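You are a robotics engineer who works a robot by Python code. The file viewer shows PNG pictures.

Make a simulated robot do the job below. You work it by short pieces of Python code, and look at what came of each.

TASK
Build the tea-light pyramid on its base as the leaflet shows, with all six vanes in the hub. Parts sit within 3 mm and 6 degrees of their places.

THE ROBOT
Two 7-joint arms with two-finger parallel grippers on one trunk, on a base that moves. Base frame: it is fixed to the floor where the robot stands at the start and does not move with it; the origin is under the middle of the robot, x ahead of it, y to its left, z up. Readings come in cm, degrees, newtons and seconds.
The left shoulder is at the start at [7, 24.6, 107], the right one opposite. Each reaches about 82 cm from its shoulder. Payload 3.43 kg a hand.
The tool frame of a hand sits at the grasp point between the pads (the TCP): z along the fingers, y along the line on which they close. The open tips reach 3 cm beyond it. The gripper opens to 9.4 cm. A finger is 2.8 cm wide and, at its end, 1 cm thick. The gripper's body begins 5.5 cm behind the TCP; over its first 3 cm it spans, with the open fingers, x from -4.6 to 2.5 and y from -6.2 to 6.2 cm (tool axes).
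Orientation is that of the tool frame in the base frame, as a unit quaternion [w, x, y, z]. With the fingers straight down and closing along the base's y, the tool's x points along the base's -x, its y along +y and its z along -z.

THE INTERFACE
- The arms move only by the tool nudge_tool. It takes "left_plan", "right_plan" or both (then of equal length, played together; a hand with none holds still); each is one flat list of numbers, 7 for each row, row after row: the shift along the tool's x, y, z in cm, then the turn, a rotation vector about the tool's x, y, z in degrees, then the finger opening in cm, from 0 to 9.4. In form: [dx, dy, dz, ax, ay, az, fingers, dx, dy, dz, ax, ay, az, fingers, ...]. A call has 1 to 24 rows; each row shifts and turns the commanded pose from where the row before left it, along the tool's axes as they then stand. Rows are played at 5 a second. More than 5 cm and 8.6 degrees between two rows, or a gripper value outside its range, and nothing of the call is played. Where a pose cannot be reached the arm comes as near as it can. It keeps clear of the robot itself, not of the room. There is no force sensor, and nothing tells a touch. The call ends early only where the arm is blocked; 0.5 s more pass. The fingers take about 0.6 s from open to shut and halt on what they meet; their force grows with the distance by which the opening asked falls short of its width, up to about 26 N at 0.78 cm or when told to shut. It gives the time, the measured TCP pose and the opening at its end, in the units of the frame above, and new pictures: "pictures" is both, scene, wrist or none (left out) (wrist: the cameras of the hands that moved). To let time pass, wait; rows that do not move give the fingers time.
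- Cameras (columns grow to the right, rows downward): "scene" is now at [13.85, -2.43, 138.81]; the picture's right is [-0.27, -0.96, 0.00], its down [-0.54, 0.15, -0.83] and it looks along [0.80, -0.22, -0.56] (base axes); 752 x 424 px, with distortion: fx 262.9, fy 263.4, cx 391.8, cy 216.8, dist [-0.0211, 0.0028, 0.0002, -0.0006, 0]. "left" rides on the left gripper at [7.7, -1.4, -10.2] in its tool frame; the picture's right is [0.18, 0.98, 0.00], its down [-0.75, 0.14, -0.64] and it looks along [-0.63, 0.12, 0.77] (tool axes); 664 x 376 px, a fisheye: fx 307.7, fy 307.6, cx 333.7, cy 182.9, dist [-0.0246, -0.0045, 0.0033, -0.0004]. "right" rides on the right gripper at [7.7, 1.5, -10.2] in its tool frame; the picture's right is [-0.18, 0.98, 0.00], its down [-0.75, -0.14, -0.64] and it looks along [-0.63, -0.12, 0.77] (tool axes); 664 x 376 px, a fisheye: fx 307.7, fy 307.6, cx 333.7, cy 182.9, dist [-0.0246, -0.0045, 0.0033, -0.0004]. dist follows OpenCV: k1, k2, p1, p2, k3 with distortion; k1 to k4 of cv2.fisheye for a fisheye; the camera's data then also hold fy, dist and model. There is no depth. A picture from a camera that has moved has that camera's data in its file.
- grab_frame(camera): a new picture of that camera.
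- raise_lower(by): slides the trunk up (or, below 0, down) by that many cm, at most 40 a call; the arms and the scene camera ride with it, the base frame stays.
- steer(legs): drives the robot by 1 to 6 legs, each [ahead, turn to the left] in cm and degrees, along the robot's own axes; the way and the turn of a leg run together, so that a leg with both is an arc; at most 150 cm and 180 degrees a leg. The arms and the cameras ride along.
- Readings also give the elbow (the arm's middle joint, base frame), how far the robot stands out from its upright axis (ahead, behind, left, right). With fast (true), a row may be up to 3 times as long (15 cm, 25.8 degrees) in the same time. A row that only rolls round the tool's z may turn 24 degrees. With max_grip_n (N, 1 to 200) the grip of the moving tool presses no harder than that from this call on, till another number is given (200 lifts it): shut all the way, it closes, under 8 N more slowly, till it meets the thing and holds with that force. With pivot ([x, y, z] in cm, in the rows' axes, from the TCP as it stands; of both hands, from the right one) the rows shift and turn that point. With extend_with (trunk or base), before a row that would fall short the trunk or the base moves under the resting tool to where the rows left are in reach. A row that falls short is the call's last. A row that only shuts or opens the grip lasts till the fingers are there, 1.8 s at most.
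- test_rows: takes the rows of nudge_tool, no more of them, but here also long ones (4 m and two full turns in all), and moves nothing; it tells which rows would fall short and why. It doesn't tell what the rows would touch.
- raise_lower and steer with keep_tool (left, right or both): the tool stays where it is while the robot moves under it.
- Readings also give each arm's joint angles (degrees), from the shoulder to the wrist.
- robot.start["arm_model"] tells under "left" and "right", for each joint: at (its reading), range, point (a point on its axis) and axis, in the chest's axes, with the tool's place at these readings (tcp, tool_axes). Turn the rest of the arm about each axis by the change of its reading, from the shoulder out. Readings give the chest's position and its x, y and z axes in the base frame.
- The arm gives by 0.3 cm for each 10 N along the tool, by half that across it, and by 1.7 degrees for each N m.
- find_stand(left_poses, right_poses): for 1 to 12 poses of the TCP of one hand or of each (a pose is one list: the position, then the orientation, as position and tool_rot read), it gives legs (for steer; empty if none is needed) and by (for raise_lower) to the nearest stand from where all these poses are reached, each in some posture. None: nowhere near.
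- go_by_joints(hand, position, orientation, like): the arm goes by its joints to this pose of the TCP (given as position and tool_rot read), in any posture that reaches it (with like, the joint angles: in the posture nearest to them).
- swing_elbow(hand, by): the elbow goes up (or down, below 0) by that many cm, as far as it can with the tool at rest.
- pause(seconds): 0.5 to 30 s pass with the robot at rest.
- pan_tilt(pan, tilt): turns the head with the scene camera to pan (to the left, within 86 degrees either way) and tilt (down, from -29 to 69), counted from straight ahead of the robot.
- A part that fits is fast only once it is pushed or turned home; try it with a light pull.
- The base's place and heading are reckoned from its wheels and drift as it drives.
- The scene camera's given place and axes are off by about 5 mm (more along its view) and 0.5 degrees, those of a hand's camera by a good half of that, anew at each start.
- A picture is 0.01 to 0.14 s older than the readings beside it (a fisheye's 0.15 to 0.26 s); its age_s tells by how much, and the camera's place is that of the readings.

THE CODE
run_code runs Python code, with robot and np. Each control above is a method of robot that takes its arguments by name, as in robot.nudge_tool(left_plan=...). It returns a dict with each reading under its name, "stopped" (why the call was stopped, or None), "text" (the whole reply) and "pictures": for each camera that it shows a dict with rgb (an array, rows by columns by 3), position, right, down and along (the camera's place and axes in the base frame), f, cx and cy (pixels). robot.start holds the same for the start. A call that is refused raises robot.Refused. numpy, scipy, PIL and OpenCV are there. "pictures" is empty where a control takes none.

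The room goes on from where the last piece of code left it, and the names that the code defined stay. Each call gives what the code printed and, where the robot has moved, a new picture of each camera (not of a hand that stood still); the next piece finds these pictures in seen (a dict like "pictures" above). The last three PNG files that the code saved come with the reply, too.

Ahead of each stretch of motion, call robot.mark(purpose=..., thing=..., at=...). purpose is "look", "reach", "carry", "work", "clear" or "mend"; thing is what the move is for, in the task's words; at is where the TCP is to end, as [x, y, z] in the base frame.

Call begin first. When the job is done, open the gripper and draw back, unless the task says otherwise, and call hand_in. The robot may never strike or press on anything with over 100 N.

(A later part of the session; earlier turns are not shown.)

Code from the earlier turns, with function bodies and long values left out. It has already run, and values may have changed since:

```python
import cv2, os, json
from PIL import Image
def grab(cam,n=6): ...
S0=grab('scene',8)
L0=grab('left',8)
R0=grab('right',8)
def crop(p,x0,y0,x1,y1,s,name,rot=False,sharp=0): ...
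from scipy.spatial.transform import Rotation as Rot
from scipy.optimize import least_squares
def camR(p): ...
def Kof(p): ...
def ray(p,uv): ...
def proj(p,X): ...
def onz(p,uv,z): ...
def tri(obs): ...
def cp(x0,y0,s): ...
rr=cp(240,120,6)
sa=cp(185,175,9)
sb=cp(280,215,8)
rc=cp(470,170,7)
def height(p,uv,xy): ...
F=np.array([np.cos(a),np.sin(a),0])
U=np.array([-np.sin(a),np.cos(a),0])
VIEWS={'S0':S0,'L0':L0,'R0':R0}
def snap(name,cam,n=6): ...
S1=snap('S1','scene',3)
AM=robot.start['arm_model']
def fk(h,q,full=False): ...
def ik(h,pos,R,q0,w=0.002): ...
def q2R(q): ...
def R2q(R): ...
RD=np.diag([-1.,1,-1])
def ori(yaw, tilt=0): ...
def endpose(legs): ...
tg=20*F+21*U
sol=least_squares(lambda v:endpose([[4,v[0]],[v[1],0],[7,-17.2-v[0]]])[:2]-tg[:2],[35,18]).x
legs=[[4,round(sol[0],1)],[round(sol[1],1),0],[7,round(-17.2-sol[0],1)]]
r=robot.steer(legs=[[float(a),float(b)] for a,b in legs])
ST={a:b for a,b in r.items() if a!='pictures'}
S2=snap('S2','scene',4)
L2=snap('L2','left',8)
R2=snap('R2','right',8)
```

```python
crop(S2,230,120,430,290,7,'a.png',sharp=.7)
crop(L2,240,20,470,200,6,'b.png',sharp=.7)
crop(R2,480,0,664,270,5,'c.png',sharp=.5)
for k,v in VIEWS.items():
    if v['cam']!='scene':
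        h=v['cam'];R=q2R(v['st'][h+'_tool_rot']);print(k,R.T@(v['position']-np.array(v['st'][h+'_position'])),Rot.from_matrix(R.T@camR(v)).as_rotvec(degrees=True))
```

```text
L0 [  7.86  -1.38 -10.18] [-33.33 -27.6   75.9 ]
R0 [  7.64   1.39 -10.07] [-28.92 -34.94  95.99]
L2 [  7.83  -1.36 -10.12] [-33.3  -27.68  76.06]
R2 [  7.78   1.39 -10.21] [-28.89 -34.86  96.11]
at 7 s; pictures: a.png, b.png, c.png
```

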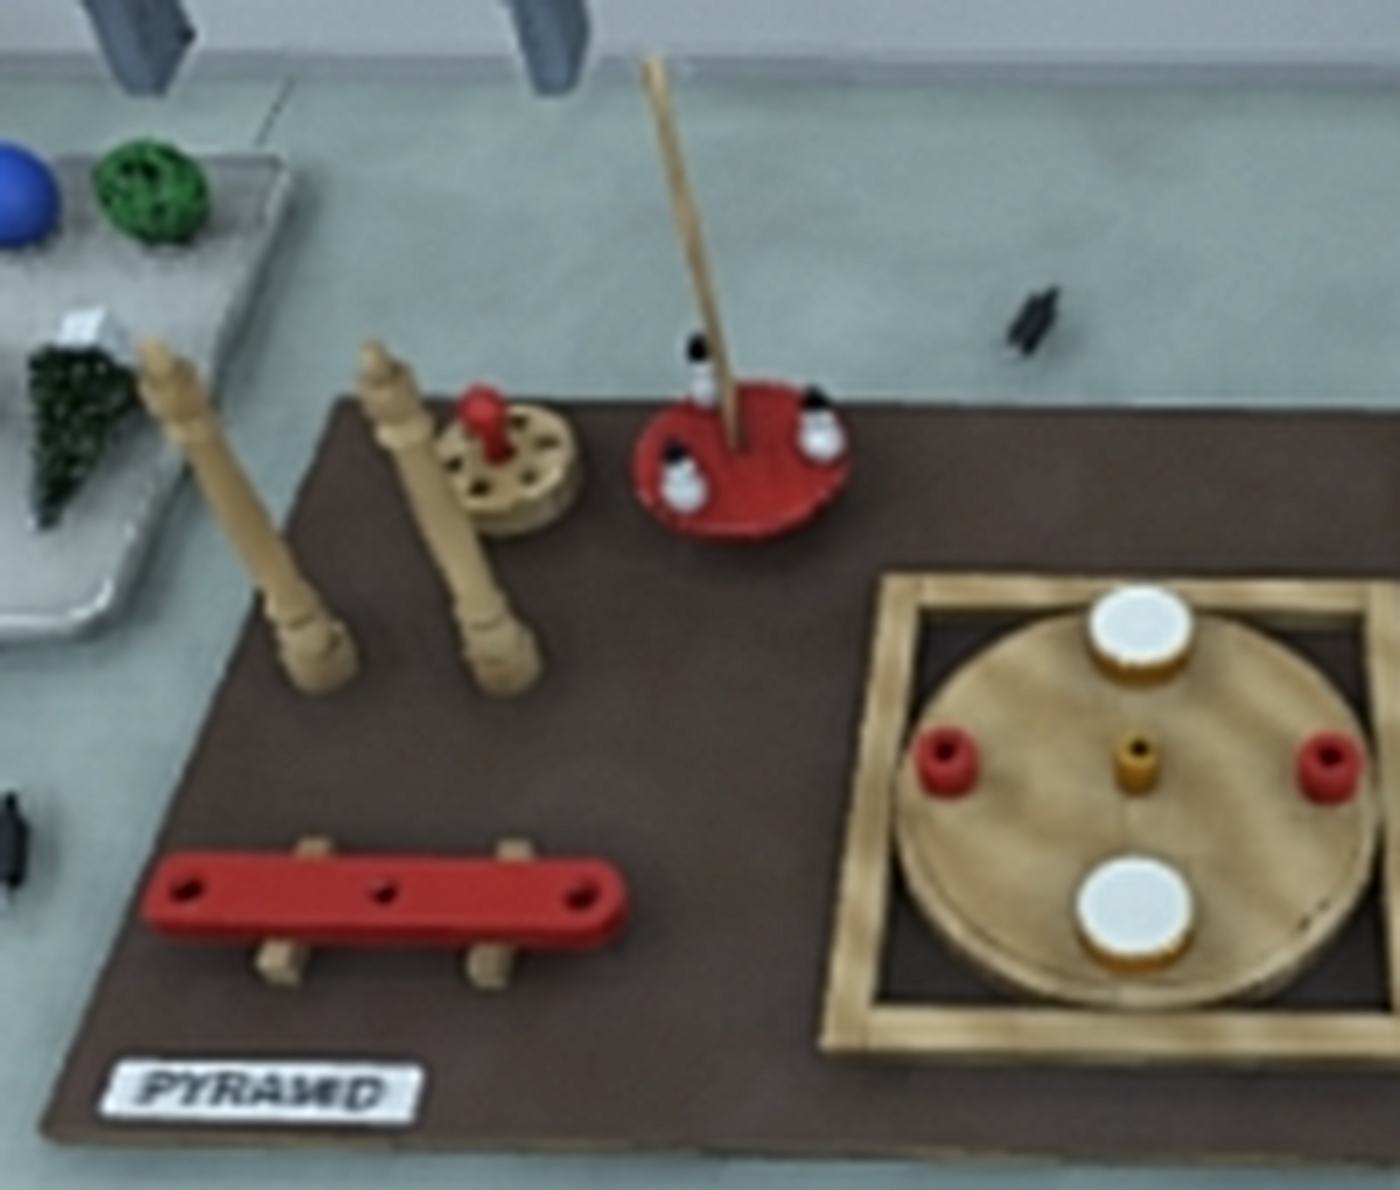

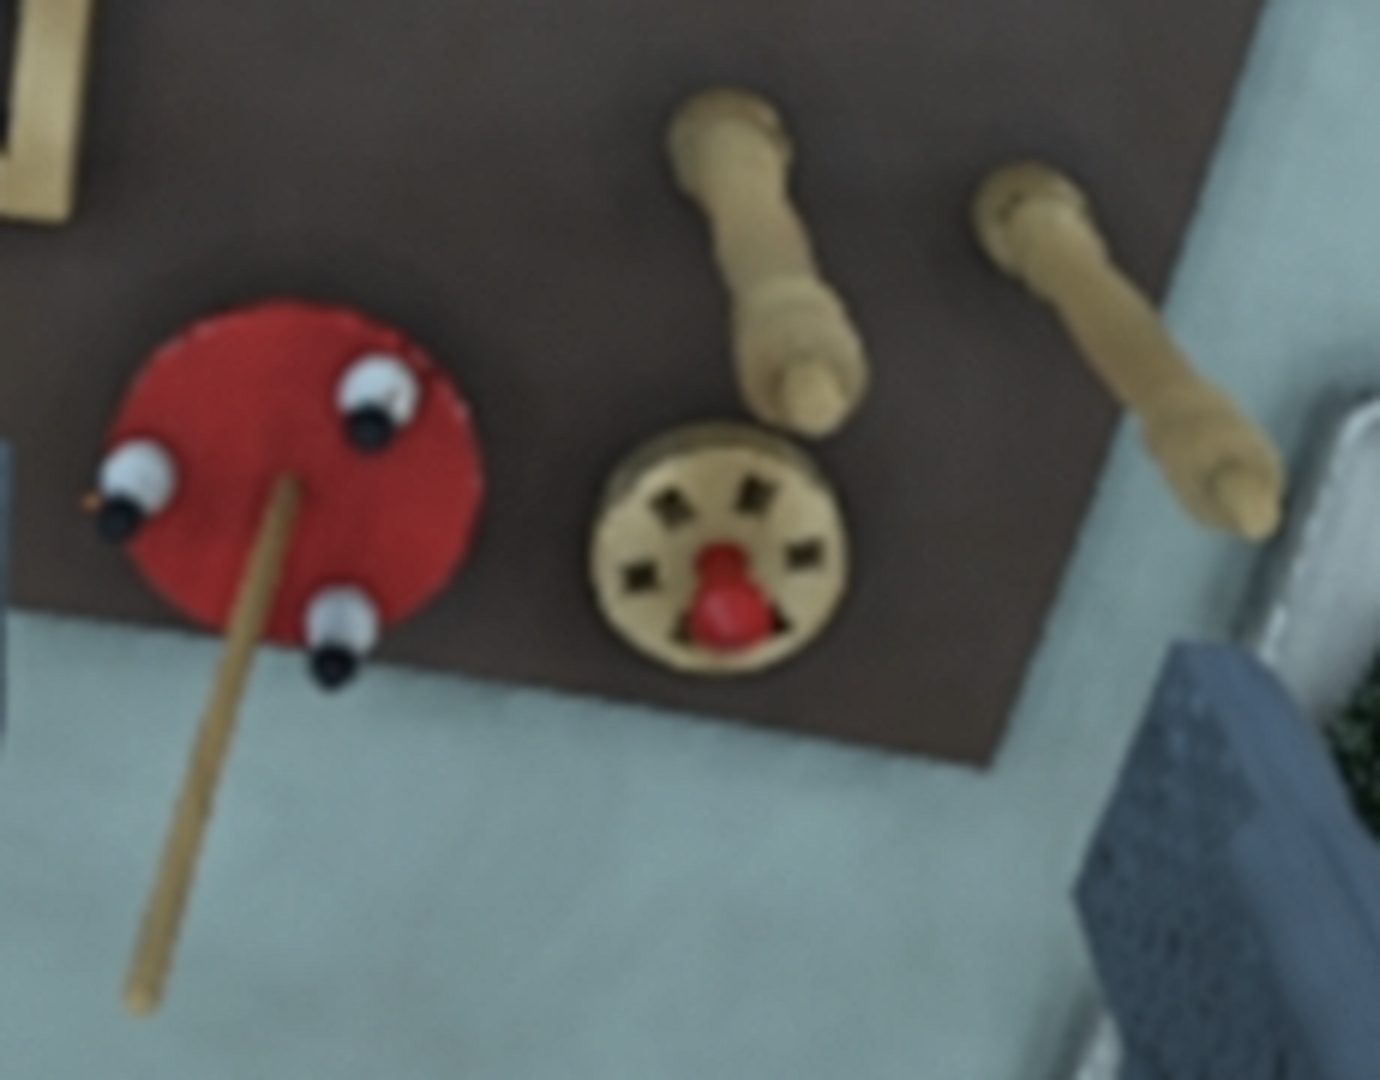

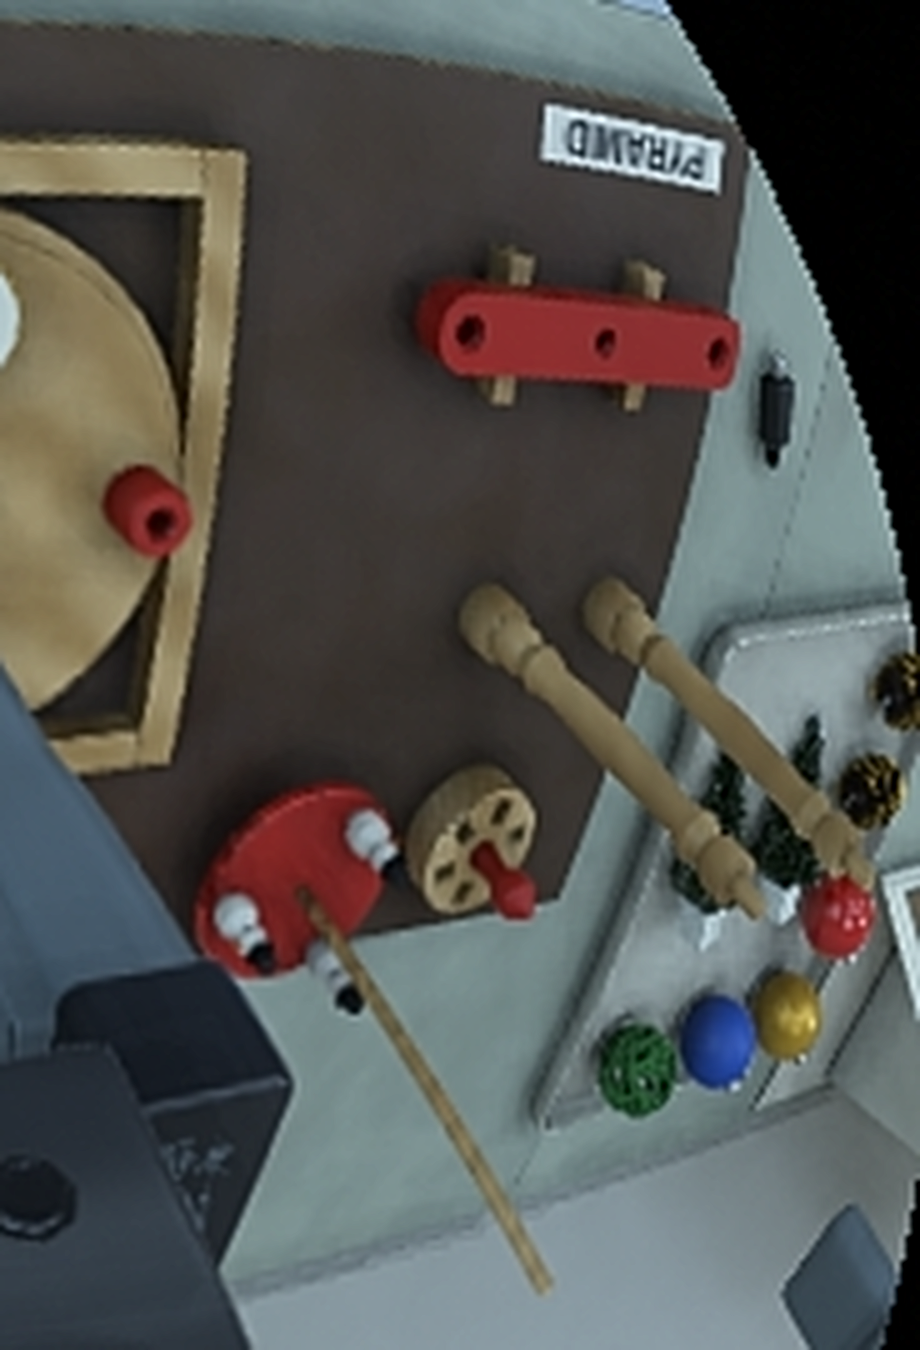

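```python
crop(S2,340,155,560,295,7,'a.png',sharp=.7)
crop(L2,20,0,280,130,6,'b.png',sharp=.7)
crop(R2,180,15,540,240,4,'c.png',sharp=.5)
```

```text
at 7 s; pictures: a.png, b.png, c.png
```

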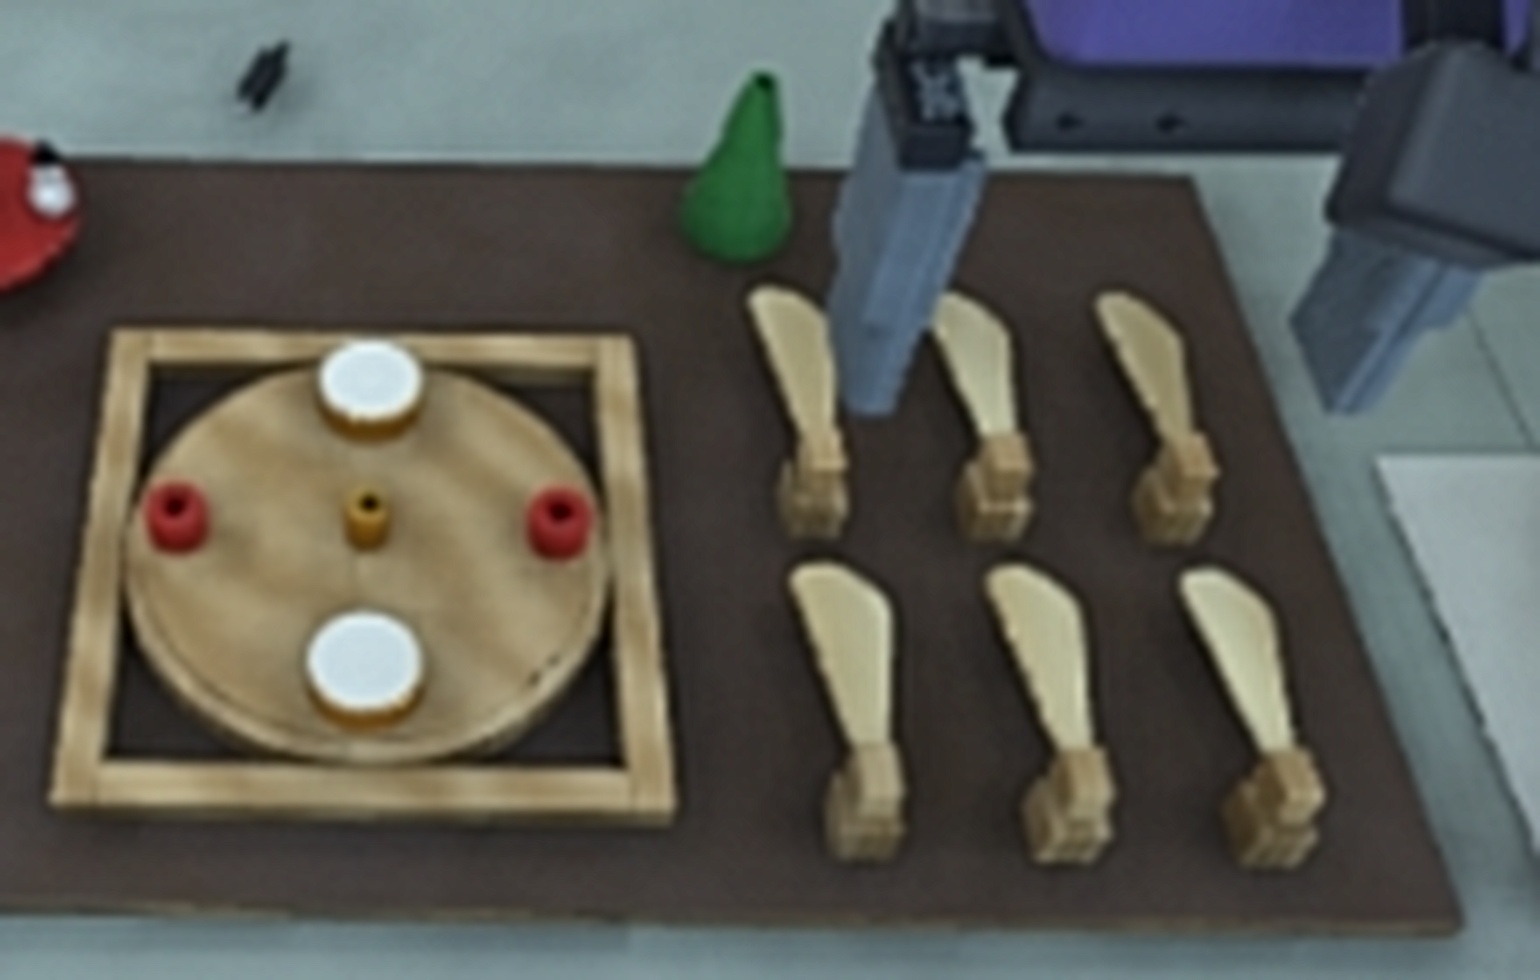

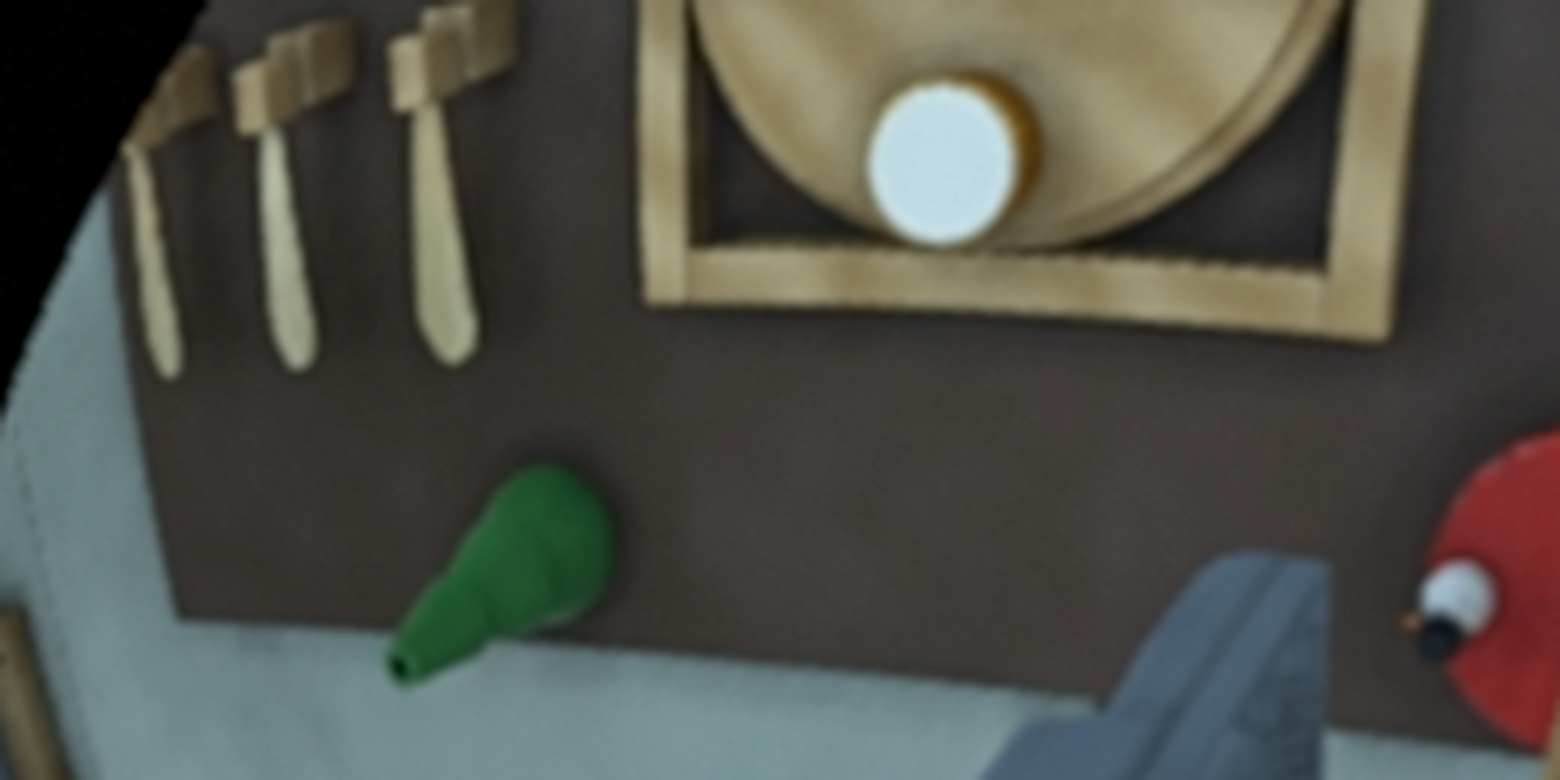

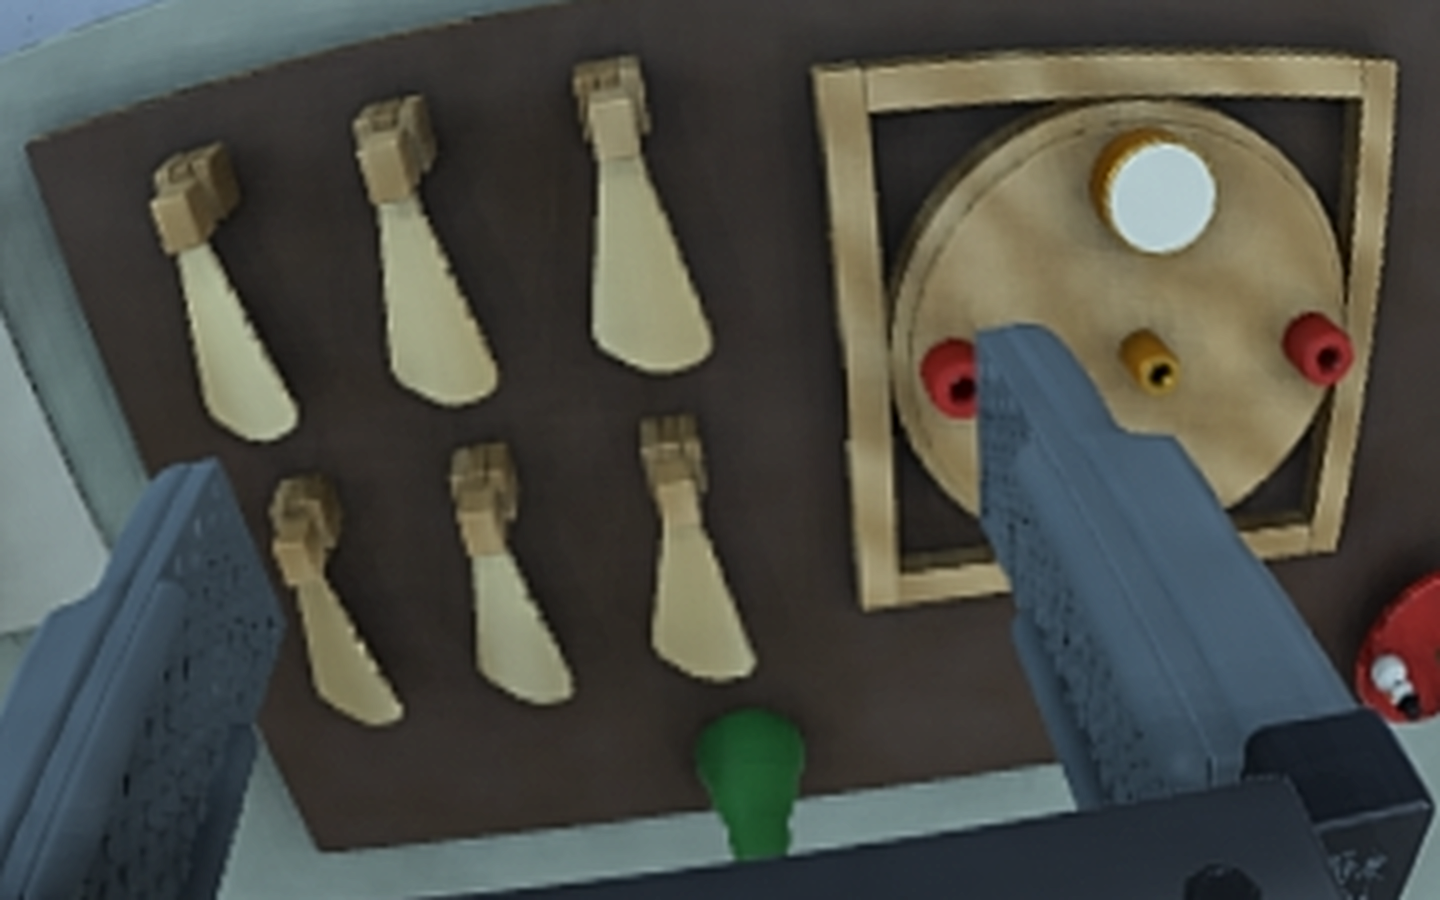

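```python
YAW0=-17.0
RM=Rot.from_euler('z',YAW0,degrees=True).as_matrix()   # work frame -> base frame (same origin)
def toW(X): return np.array(X,float)@RM
def toB(X): return np.array(X,float)@RM.T
PV={};PR={}
def addp(n,v,sig,mean=None):
    v=np.atleast_1d(np.array(v,float));PV[n]=v.copy();PR[n]=(v.copy() if mean is None else np.array(mean,float),np.ones(len(v))*sig)
for c in('left','right'): addp('m_'+c,np.zeros(6),[.2]*3+[.25]*3)
addp('m_scene',np.zeros(6),[.35,.35,.7,.4,.4,.4])
addp('odo',np.zeros(3),[1.5,1.5,1.5])
PRE={'S0','L0','R0','S1'}
def rv(v): return cv2.Rodrigues(np.radians(np.array(v,float)))[0]
def regview(n):
    v=VIEWS[n];v['R0']=RM.T@camR(v);v['p0']=toW(v['position'])
    addp('v_'+n,np.zeros(6),[.05]*3+[.07]*3)
def vdeps(n): return ['m_'+VIEWS[n]['cam'],'v_'+n]+(['odo'] if n in PRE else [])
def cam(n,P=None):
    P=P or PV;v=VIEWS[n];m=P['m_'+v['cam']];e=P['v_'+n]
    R=v['R0'];p=v['p0']+R@m[:3]+e[:3];R=rv(e[3:])@R@rv(m[3:])
    if n in PRE:
        o=P['odo'];Z=rv([0,0,o[2]]);R=Z@R;p=Z@p+[o[0],o[1],0]
    c={k:v[k] for k in('f','fy','cx','cy','dist','model','rgb')};c['position']=p;c['R']=R;return c
_camR=camR
def camR(p): return p['R'] if 'R' in p else _camR(p)
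for n in VIEWS: regview(n)
BL={}  # key -> (deps, fun, robust)
def solve(free=None,keys=None,it=8,verb=True):
    keys=list(BL) if keys is None else keys
    names=sorted({d for k in keys for d in BL[k][0]}) 
    if free is not None: names=[n for n in names if n in free]
    keys=[k for k in keys if any(d in names for d in BL[k][0])]
    off={};N=0
    for n in names: off[n]=N;N+=len(PV[n])
    for i in range(it):
        H=np.zeros((N,N));g=np.zeros(N);tot=0
        for k in keys:
            deps,f,rob=BL[k];r=f(PV)
            if len(r)==0: continue
            J=[];idx=[]
            for d in deps:
                if d not in off: continue
                for j in range(len(PV[d])):
                    o=PV[d][j];PV[d][j]=o+1e-4;J.append((f(PV)-r)/1e-4);PV[d][j]=o;idx.append(off[d]+j)
            J=np.array(J).T;w=1/(1+(r/rob)**2) if rob else np.ones(len(r))
            H[np.ix_(idx,idx)]+=J.T@(J*w[:,None]);g[idx]+=J.T@(r*w);tot+=(r*r*w).sum()
        for n in names:
            m,s=PR[n];sl=np.arange(off[n],off[n]+len(m));H[sl,sl]+=1/s**2;g[sl]+=(PV[n]-m)/s**2
        d=-np.linalg.solve(H,g)
        for n in names: PV[n]=PV[n]+d[off[n]:off[n]+len(PV[n])]
        if np.abs(d).max()<2e-3: break
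    C=np.linalg.inv(H);SD={n:np.sqrt(np.diag(C)[off[n]:off[n]+len(PV[n])]) for n in names}
    if verb: print('iters',i+1,'cost',round(tot,1))
    return SD
def pobs(v,n,uv,sig=.35):
    uv=np.array(uv,float)
    BL[('p',v,n)]=(vdeps(v)+[n],lambda P:(proj(cam(v,P),P[n])-uv)/sig,2.5)
OB={}
def ob(v,c,**kw):
    for n,xy in kw.items(): OB.setdefault(n,{})[v]=c(*xy)
ob('S2',cp(230,120,7),matNL=(43,1127),matFL=(336,398),frNL=(823,1047),frFL=(884,576),teaF=(1141,625),teaN=(1135,906),sL=(945,750),sR=(1330,755),brg=(1139,747),bL=(186,889),bM=(384,891),bR=(583,895),labFL=(122,1062),labFR=(424,1067),labNR=(415,1122),labNL=(100,1117),shT=(654,63),shB=(738,449),pLt=(154,347),pRt=(372,349),ball=(482,405))
ob('S2',cp(340,155,7),frFR=(632,337),frNR=(675,805),matNR=(1462,920),matFR=(1191,177),treeT=(764,81))
ob('L2',cp(240,20,6),shT=(141,998),shB=(288,483),pRt=(818,412),pLt=(1255,517),ball=(730,612),matFL=(993,770))
ob('L2',cp(20,0,6),frFR=(645,304),frFL=(1389,340),teaF=(942,162),matFR=(180,618),treeT=(400,665))
ob('R2',cp(480,0,5),sL=(161,522),bR=(470,332),bM=(606,342),bL=(718,353),labNR=(543,104),labNL=(724,139),labFL=(720,193),labFR=(541,160),matFL=(556,902),pRt=(757,910),pLt=(862,879),ball=(514,892),shT=(543,1287),shB=(304,895))
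ob('R2',cp(180,15,4),frNR=(812,70),frFR=(863,609),frNL=(1396,61),frFL=(1334,549),teaN=(1161,197),brg=(1162,375),sR=(962,388),matNR=(28,147),matFR=(320,851))
ob('L0',cp(30,0,4),sR=(459,491),teaN=(635,421),bL=(1386,740),bM=(1245,679),bR=(1089,612),treeT=(260,776),matNL=(1545,600),frNL=(937,408),frNR=(460,222),frFR=(403,617),matFR=(85,594),labNR=(1287,488),labNL=(1507,597),labFL=(1483,635),labFR=(1263,527))
ob('S0',cp(185,175,5),sR=(847,445),teaN=(709,522),teaF=(757,378),bL=(166,501),bM=(279,509),bR=(394,512),treeT=(1006,222),matNL=(47,637),frNL=(515,599),frNR=(885,610),matNR=(1360,693),frFL=(628,358),frFR=(926,369))
ob('S0',sa,shT=(897,107),pRt=(577,349),ball=(740,470))
ob('R0',rr,frNR=(1063,289),matNR=(65,45))
ob('R0',rc,bR=(493,265),bM=(636,275),bL=(756,288),pRt=(587,885),pLt=(720,860),matNL=(888,62))
for n,o in OB.items():
    X,e=tri([(cam(v),uv) for v,uv in o.items()]);addp(n,X,20)
    for v,uv in o.items(): pobs(v,n,uv)
for k in ('S0','S1','S2'): PR['v_'+k]=(np.zeros(6),np.array([.07]*3+[.12]*3))
SD=solve()
for n in ['m_left','m_right','m_scene','odo']+list(OB): print(n,PV[n],SD[n])
for k in BL:
    r=BL[k][1](PV)*.35
    if np.abs(r).max()>.6: print(k,r)
```

```text
iters 8 cost 64.5
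m_left [-0.09  0.09  0.15 -0.02 -0.15  0.12] [0.17 0.16 0.16 0.17 0.18 0.15]
m_right [ 0.06 -0.08 -0.16  0.05  0.35 -0.08] [0.17 0.14 0.15 0.14 0.16 0.15]
m_scene [ 0.1   0.05  0.17  0.01 -0.06 -0.1 ] [0.18 0.19 0.23 0.17 0.17 0.17]
odo [ 0.54 -0.12  0.56] [0.18 0.16 0.1 ]
matNL [57.6  56.55 80.69] [0.21 0.34 0.39]
matFL [91.44 56.48 80.84] [0.37 0.35 0.42]
frNL [60.28 31.59 82.07] [0.17 0.19 0.32]
frFL [80.32 31.5  81.99] [0.25 0.2  0.33]
teaF [76.07 21.47 84.32] [0.24 0.18 0.32]
teaN [64.22 21.52 84.32] [0.18 0.17 0.3 ]
sL [70.17 28.15 84.57] [0.23 0.2  0.35]
sR [70.05 14.83 84.61] [0.2  0.18 0.31]
brg [70.08 21.48 85.03] [0.23 0.19 0.35]
bL [65.05 53.24 83.37] [0.21 0.3  0.35]
bM [65.01 46.62 83.34] [0.2  0.26 0.33]
bR [64.94 39.89 83.42] [0.19 0.22 0.32]
labFL [59.9  54.9  81.05] [0.21 0.33 0.38]
labFR [59.82 44.6  81.11] [0.19 0.25 0.35]
labNR [57.98 44.56 81.01] [0.18 0.25 0.35]
labNL [57.9  54.71 81.11] [0.2  0.32 0.38]
shT [ 85.28  37.41 101.42] [0.26 0.19 0.22]
shB [85.13 37.41 84.15] [0.28 0.22 0.33]
pLt [76.48 52.6  96.99] [0.23 0.27 0.26]
pRt [76.4  45.59 97.12] [0.22 0.23 0.24]
ball [85.83 47.49 85.47] [0.3  0.27 0.34]
frFR [80.1  11.44 82.21] [0.26 0.2  0.34]
frNR [60.26 11.49 82.16] [0.17 0.19 0.32]
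matNR [ 57.17 -13.4   80.77] [0.2  0.31 0.35]
matFR [ 90.93 -13.63  80.71] [0.4  0.36 0.42]
treeT [87.29  6.52 88.81] [0.31 0.22 0.31]
('p', 'L0', 'matNL') [-0.18  0.99]
('p', 'S2', 'labFL') [-0.92 -0.26]
('p', 'S2', 'ball') [0.17 0.62]
('p', 'R2', 'ball') [0.05 0.67]
('p', 'S0', 'frFR') [-0.06 -0.64]
('p', 'R2', 'frNR') [0.68 1.73]
at 7 s; pictures: none, as the robot has not moved
```

```python
from scipy.ndimage import map_coordinates
def samp(im,uv):
    sh=uv.shape[:-1];u=uv.reshape(-1,2)
    return np.stack([map_coordinates(im[...,c],[u[:,1],u[:,0]],order=3,prefilter=False,mode='nearest') for c in range(3)],-1).reshape(*sh,3)
def fimg(v):
    if 'fl' not in VIEWS[v]: VIEWS[v]['fl']=VIEWS[v]['rgb'].astype(np.float32)
    return VIEWS[v]['fl']
CUR={}  # name -> (deps, fun(P,campos)->X,T,valid)
def edgeobs(v,name,w=2.0,gmin=8,sig=.4,maxn=None):
    deps,fun=CUR[name];c=cam(v);X,T,ok=fun(PV,c['position'])
    uv=proj(c,X);t=proj(c,X+T*1e-2)-uv;t/=np.linalg.norm(t,axis=1)[:,None]+1e-12;n=np.c_[-t[:,1],t[:,0]]
    H,W=c['rgb'].shape[:2]
    ok=ok&(uv[:,0]>5)&(uv[:,0]<W-6)&(uv[:,1]>4)&(uv[:,1]<H-5)&(((X-c['position'])@c['R'][:,2])>0)
    if c['model']=='fisheye':
        ok&=np.hypot(uv[:,0]-c['cx'],uv[:,1]-c['cy'])<322
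        yb=(205+(uv[:,0]-160)*.115) if VIEWS[v]['cam']=='left' else (247-(uv[:,0]-160)*.115)
        ok&=~((uv[:,0]>115)&(uv[:,0]<550)&(uv[:,1]>yb-5))
    for poly in VIEWS[v].get('mask',[]):
        ok&=np.array([cv2.pointPolygonTest(np.array(poly,np.float32),(float(a),float(b)),True)<-2.5 for a,b in uv])
    ss=np.arange(-w-.5,w+.51,.125);im=fimg(v)
    pts=uv[:,None]+n[:,None]*ss[None,:,None]
    pr=sum(samp(im,pts+t[:,None]*k) for k in(-1,0,1))/3
    gr=pr[:,8:]-pr[:,:-8];g=np.linalg.norm(gr,axis=2)/1.73;sc=ss[4:-4]
    i=g.argmax(1);ok&=(i>0)&(i<len(sc)-1)&(g.max(1)>gmin);i=np.clip(i,1,len(sc)-2);a=np.arange(len(i))
    den=g[a,i-1]-2*g[a,i]+g[a,i+1];s_=sc[i]+.125*.5*(g[a,i-1]-g[a,i+1])/np.where(np.abs(den)<1e-9,-1e-9,den)
    m=uv+n*s_[:,None]
    gt=np.linalg.norm(samp(im,m+t*.5)-samp(im,m-t*.5),axis=1)/1.73;ok&=gt<.45*g.max(1)
    idx=np.where(ok)[0]
    if len(idx)<3: BL.pop(('e',v,name),None);return 0
    m=m[idx];n=n[idx];L=np.linalg.norm(np.diff(uv[idx],axis=0),axis=1);sg=sig*max(1,np.sqrt(3/max(np.median(L),.3)))
    def f(P):
        c=cam(v,P);return ((proj(c,fun(P,c['position'])[0][idx])-m)*n).sum(1)/sg
    BL[('e',v,name)]=(vdeps(v)+deps,f,1.0*.4/sg if sg>0 else 1);VIEWS[v].setdefault('em',{})[name]=(m,sg)
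    return len(idx)
def rect(c,yaw,a,b,z,campos,N=24,inner=False,allv=False,trim=.92):
    R=rv([0,0,yaw]);Xs=[];Ts=[];V=[];s=np.linspace(-trim,trim,N)
    for nx,ny in[(1,0),(-1,0),(0,1),(0,-1)]:
        loc=np.c_[nx*a+abs(ny)*s*a,ny*b+abs(nx)*s*b,np.zeros(N)]
        X=loc@R.T+[c[0],c[1],z];nn=R@np.array([nx,ny,0.])*(-1 if inner else 1)
        Xs.append(X);Ts.append(np.tile(R@np.array([abs(ny),abs(nx),0.]),(N,1)));V.append(((campos-X)@nn<0)|allv)
    return np.vstack(Xs),np.vstack(Ts),np.concatenate(V)
def circ(c,r,campos,N=36,side=None,ax=None):
    a=np.arange(N)*2*np.pi/N;D=np.c_[np.cos(a),np.sin(a),np.zeros(N)];T=np.c_[-np.sin(a),np.cos(a),np.zeros(N)]
    if ax is not None: D=D@ax.T;T=T@ax.T
    X=np.array(c)+r*D;d=((campos-X)*D).sum(1)
    return X,T,(np.ones(N,bool) if side is None else (d<0 if side=='far' else d>0))
addp('mat',[74.3,21.5,-.3,16.9,35,80.8],1);addp('frm',[70.2,21.5,-.3,10,8.5,82.1],1);addp('lab',[58.9,49.7,-.3,1,5.1,81],1)
addp('tea',[70.1,21.5,-.3,5.92,1.9,84.3],1)
CUR['mat']=(['mat'],lambda P,c:rect(P['mat'][:2],*P['mat'][2:],c,N=40,trim=.97))
CUR['fro']=(['frm'],lambda P,c:rect(P['frm'][:2],P['frm'][2],P['frm'][3],P['frm'][3],P['frm'][5],c))
def _fri(P,c):
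    X,T,V=rect(P['frm'][:2],P['frm'][2],P['frm'][4],P['frm'][4],P['frm'][5],c,inner=True)
    return X,T,V&(np.tile(np.abs(np.linspace(-.92,.92,24)),4)>.5)
CUR['fri']=(['frm'],_fri)
CUR['lab']=(['lab'],lambda P,c:rect(P['lab'][:2],*P['lab'][2:],c,N=8,allv=True,trim=.7))
def _tea(s):
    def f(P,c):
        t=P['tea'];a=np.radians(t[2]);return circ([t[0]+s*t[3]*np.cos(a),t[1]+s*t[3]*np.sin(a),t[5]],t[4],c)
    return f
CUR['teaF']=(['tea'],_tea(1));CUR['teaN']=(['tea'],_tea(-1))
STATIC=['mat','fro','fri','lab','teaF','teaN']
def show(v,box,s,name,curves=(),pts=(),meas=True,sharp=.5,rot=False):
    x0,y0,x1,y1=[int(b) for b in box];c=cam(v);H,W=c['rgb'].shape[:2];x0=max(x0,0);y0=max(y0,0);x1=min(x1,W);y1=min(y1,H)
    im=cv2.resize(np.ascontiguousarray(c['rgb'][y0:y1,x0:x1]),None,fx=s,fy=s,interpolation=cv2.INTER_LANCZOS4)
    if sharp: im=cv2.addWeighted(im,1+sharp,cv2.GaussianBlur(im,(0,0),s),-sharp,0)
    T=lambda uv:tuple(int(round(k*8)) for k in((uv[0]-x0+.5)*s-.5,(uv[1]-y0+.5)*s-.5))
    for n in curves:
        X,_,ok=CUR[n][1](PV,c['position'])
        for uv in proj(c,X[ok]).reshape(-1,2): cv2.circle(im,T(uv),12,(0,255,255),-1,cv2.LINE_AA,3)
        if meas and ('e',v,n) in BL:
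            for uv in VIEWS[v]['em'][n][0]: cv2.circle(im,T(uv),10,(255,0,255),-1,cv2.LINE_AA,3)
    if len(pts):
        for uv in proj(c,np.array(pts,float).reshape(-1,3)).reshape(-1,2): cv2.circle(im,T(uv),13,(0,255,0),-1,cv2.LINE_AA,3)
    if rot: im=np.ascontiguousarray(im[::-1,::-1])
    if name: Image.fromarray(im).save(name)
    return im
for w in (2.5,1.5):
    for v in VIEWS:
        for n in STATIC: edgeobs(v,n,w)
    SD=solve()
for n in ['m_left','m_right','m_scene','odo','mat','frm','lab','tea']+['v_'+v for v in VIEWS]: print(n,PV[n],SD[n])
for k in BL:
    if k[0]=='e':
        r=BL[k][1](PV)*VIEWS[k[1]]['em'][k[2]][1];print(k[1:],len(r),'%.2f %.2f'%(np.median(r),np.median(np.abs(r))),end='; ')
show('R2',(170,0,664,240),3,'a.png',STATIC);show('L2',(20,0,480,200),3,'b.png',STATIC);show('S2',(230,160,560,300),4,'c.png',STATIC)
```

```text
iters 6 cost 214.8
iters 3 cost 202.2
m_left [-0.09  0.11  0.19  0.05 -0.2   0.04] [0.15 0.15 0.14 0.08 0.11 0.12]
m_right [ 0.08 -0.1  -0.2  -0.03  0.29 -0.11] [0.15 0.13 0.13 0.07 0.1  0.12]
m_scene [ 0.17  0.11  0.24  0.1  -0.06 -0.16] [0.15 0.13 0.19 0.09 0.12 0.12]
odo [ 0.58 -0.13  0.57] [0.13 0.12 0.07]
mat [74.3  21.4  -0.35 16.91 35.05 80.91] [0.72 0.14 0.14 0.72 0.18 0.24]
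frm [70.18 21.43 -0.32 10.03  8.58 82.22] [0.15 0.13 0.15 0.05 0.04 0.23]
lab [58.97 49.62 -0.39  0.99  5.08 81.02] [0.15 0.19 0.29 0.01 0.03 0.24]
tea [70.19 21.44 -0.39  5.92  1.81 84.42] [0.15 0.13 0.19 0.03 0.01 0.22]
v_S0 [ 0.    0.01  0.01  0.01 -0.02  0.01] [0.06 0.06 0.06 0.08 0.08 0.08]
v_L0 [-0.01  0.03 -0.04 -0.    0.03 -0.02] [0.05 0.05 0.04 0.05 0.06 0.06]
v_R0 [ 0.   -0.03  0.02  0.02  0.02 -0.  ] [0.05 0.04 0.04 0.05 0.06 0.06]
v_S1 [ 0.   -0.   -0.01  0.01  0.01  0.02] [0.06 0.06 0.06 0.08 0.08 0.08]
v_S2 [-0.01 -0.01 -0.01 -0.03  0.01 -0.01] [0.06 0.06 0.06 0.08 0.08 0.08]
v_L2 [ 0.01 -0.03  0.04 -0.02 -0.03  0.  ] [0.05 0.04 0.04 0.05 0.06 0.06]
v_R2 [-0.01  0.04 -0.02 -0.01 -0.02  0.02] [0.04 0.05 0.04 0.05 0.06 0.06]
('S0', 'mat') 69 0.01 0.07; ('S0', 'fro') 47 0.07 0.09; ('S0', 'fri') 24 0.20 0.20; ('S0', 'lab') 29 0.02 0.09; ('S0', 'teaF') 36 -0.15 0.23; ('S0', 'teaN') 36 0.18 0.24; ('L0', 'mat') 67 0.03 0.07; ('L0', 'fro') 31 -0.09 0.09; ('L0', 'fri') 14 -0.09 0.12; ('L0', 'lab') 32 -0.05 0.09; ('L0', 'teaN') 36 -0.03 0.08; ('R0', 'mat') 48 -0.00 0.09; ('R0', 'fri') 8 -0.03 0.09; ('R0', 'lab') 32 -0.13 0.13; ('S1', 'mat') 84 -0.02 0.06; ('S1', 'fro') 46 0.02 0.04; ('S1', 'fri') 24 0.07 0.10; ('S1', 'lab') 29 0.01 0.12; ('S1', 'teaF') 36 -0.13 0.15; ('S1', 'teaN') 36 0.14 0.17; ('S2', 'mat') 107 -0.00 0.07; ('S2', 'fro') 72 0.04 0.10; ('S2', 'fri') 12 -0.01 0.04; ('S2', 'lab') 30 0.01 0.06; ('S2', 'teaF') 36 -0.05 0.13; ('S2', 'teaN') 36 0.08 0.14; ('L2', 'mat') 71 -0.01 0.07; ('L2', 'fro') 33 -0.01 0.05; ('L2', 'fri') 6 -0.02 0.05; ('L2', 'teaF') 36 -0.14 0.14; ('R2', 'mat') 78 0.05 0.09; ('R2', 'fro') 35 -0.07 0.11; ('R2', 'fri') 24 0.04 0.09; ('R2', 'lab') 22 0.21 0.35; ('R2', 'teaN') 36 0.16 0.20;
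at 7 s; pictures: a.png, b.png, c.png
```

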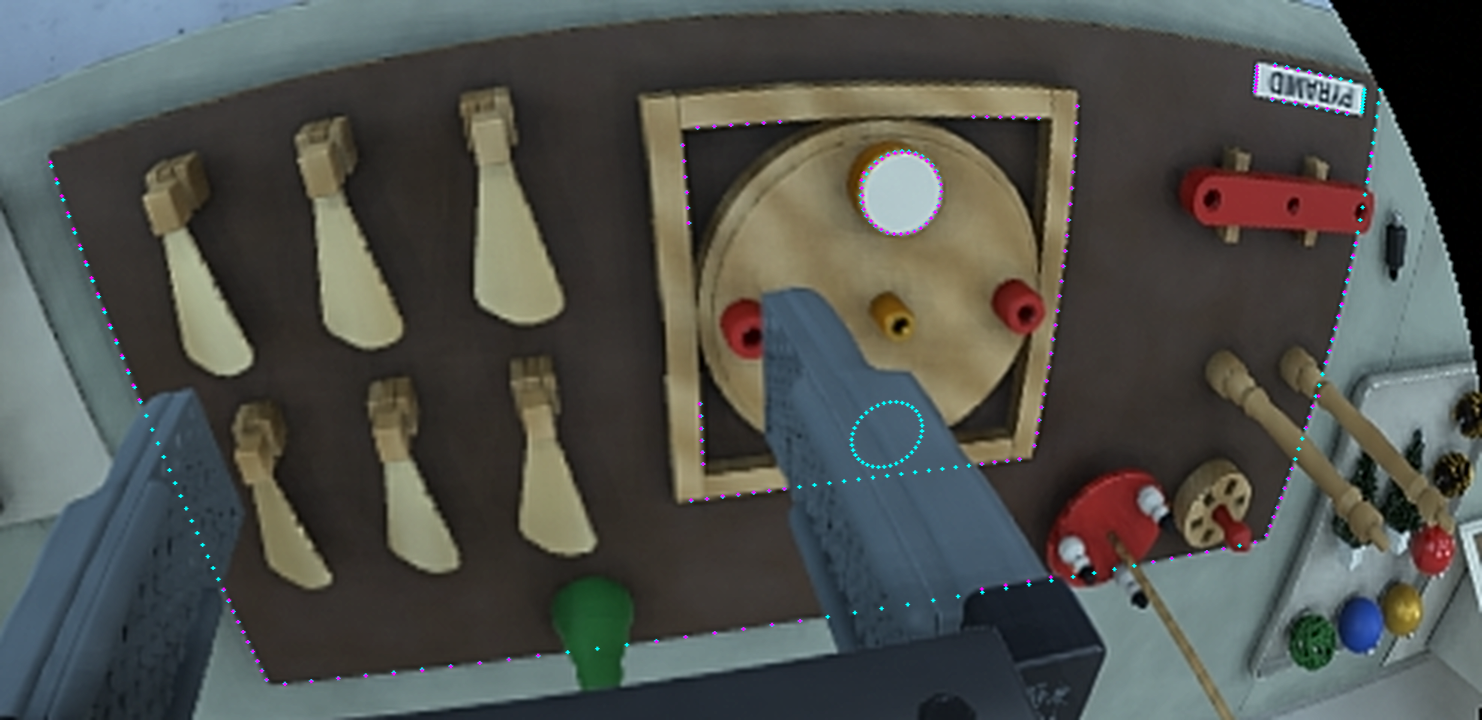

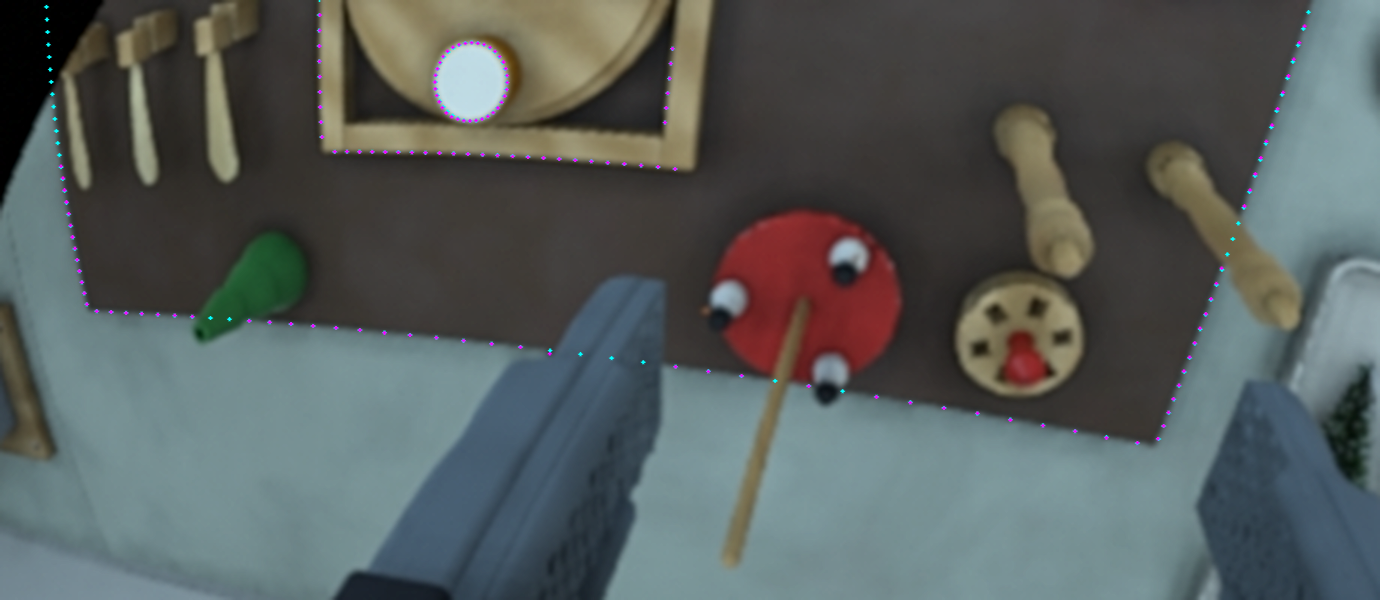

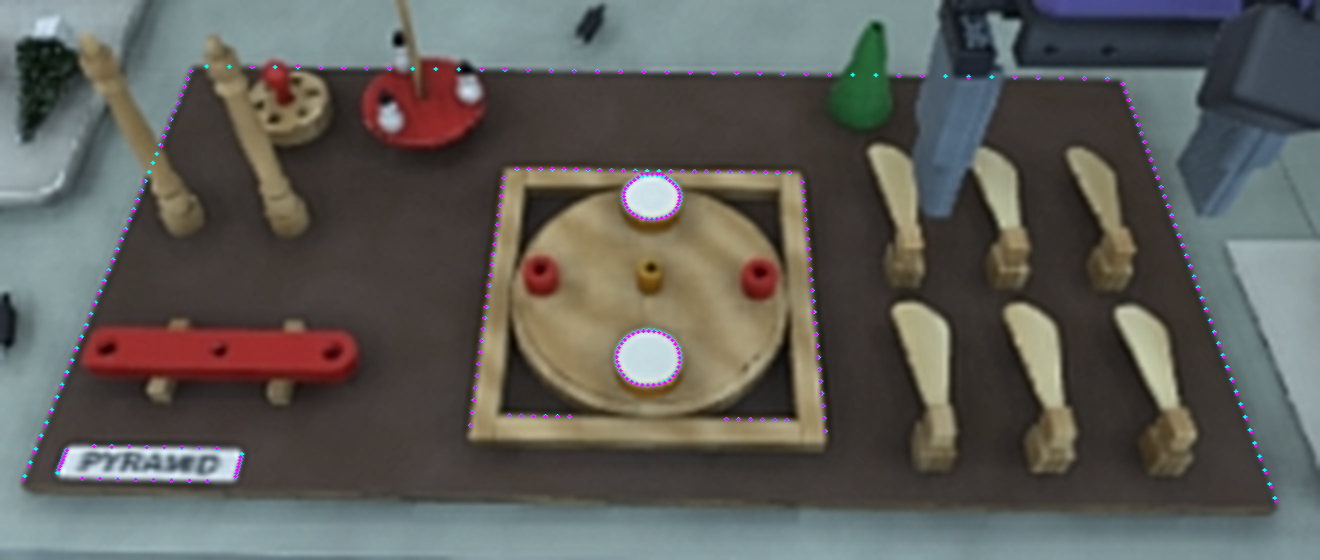

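```python
s2=cp(340,155,7);r2=cp(180,15,4);l2=cp(20,0,6);l0=cp(30,0,4)
def T3(**kw): 
    X,e=tri([(cam(v),uv) for v,uv in kw.items()]);return X,np.abs(e).max().round(2)
print('blade hi',T3(S2=s2(791,577),R2=r2(712,343),R0=rr(846,556),S0=sb(798,452)))
print('blade lo',T3(S2=s2(890,608),R2=r2(592,335),R0=rr(708,492),S0=sb(897,492)))
print('root far-left',T3(S2=s2(856,746),R2=r2(641,157),L0=l0(322,224)))
print('root far-right',T3(S2=s2(894,744),R2=r2(600,161),L0=l0(293,217)))
print('root4 far-right',T3(S2=s2(838,433),R2=r2(665,527),L2=l2(394,109)))
print('root4 near-right',T3(R2=r2(657,485),L2=l2(390,40)))
crop(S2,455,100,590,230,9,'a.png',sharp=.5)
crop(S0,385,160,495,320,7,'b.png',sharp=.5)
crop(S0,110,150,250,280,8,'c.png',sharp=.5)
```

```text
blade hi (array([67.4 ,  7.2 , 84.92]), np.float64(0.74))
blade lo (array([67.3 ,  3.61, 83.16]), np.float64(0.31))
root far-left (array([61.53,  6.03, 83.98]), np.float64(0.77))
root far-right (array([61.3 ,  4.92, 84.57]), np.float64(0.45))
root4 far-right (array([73.81,  4.82, 84.59]), np.float64(0.39))
root4 near-right (array([72.02,  4.87, 84.77]), np.float64(0.22))
at 7 s; pictures: a.png, b.png, c.png
```

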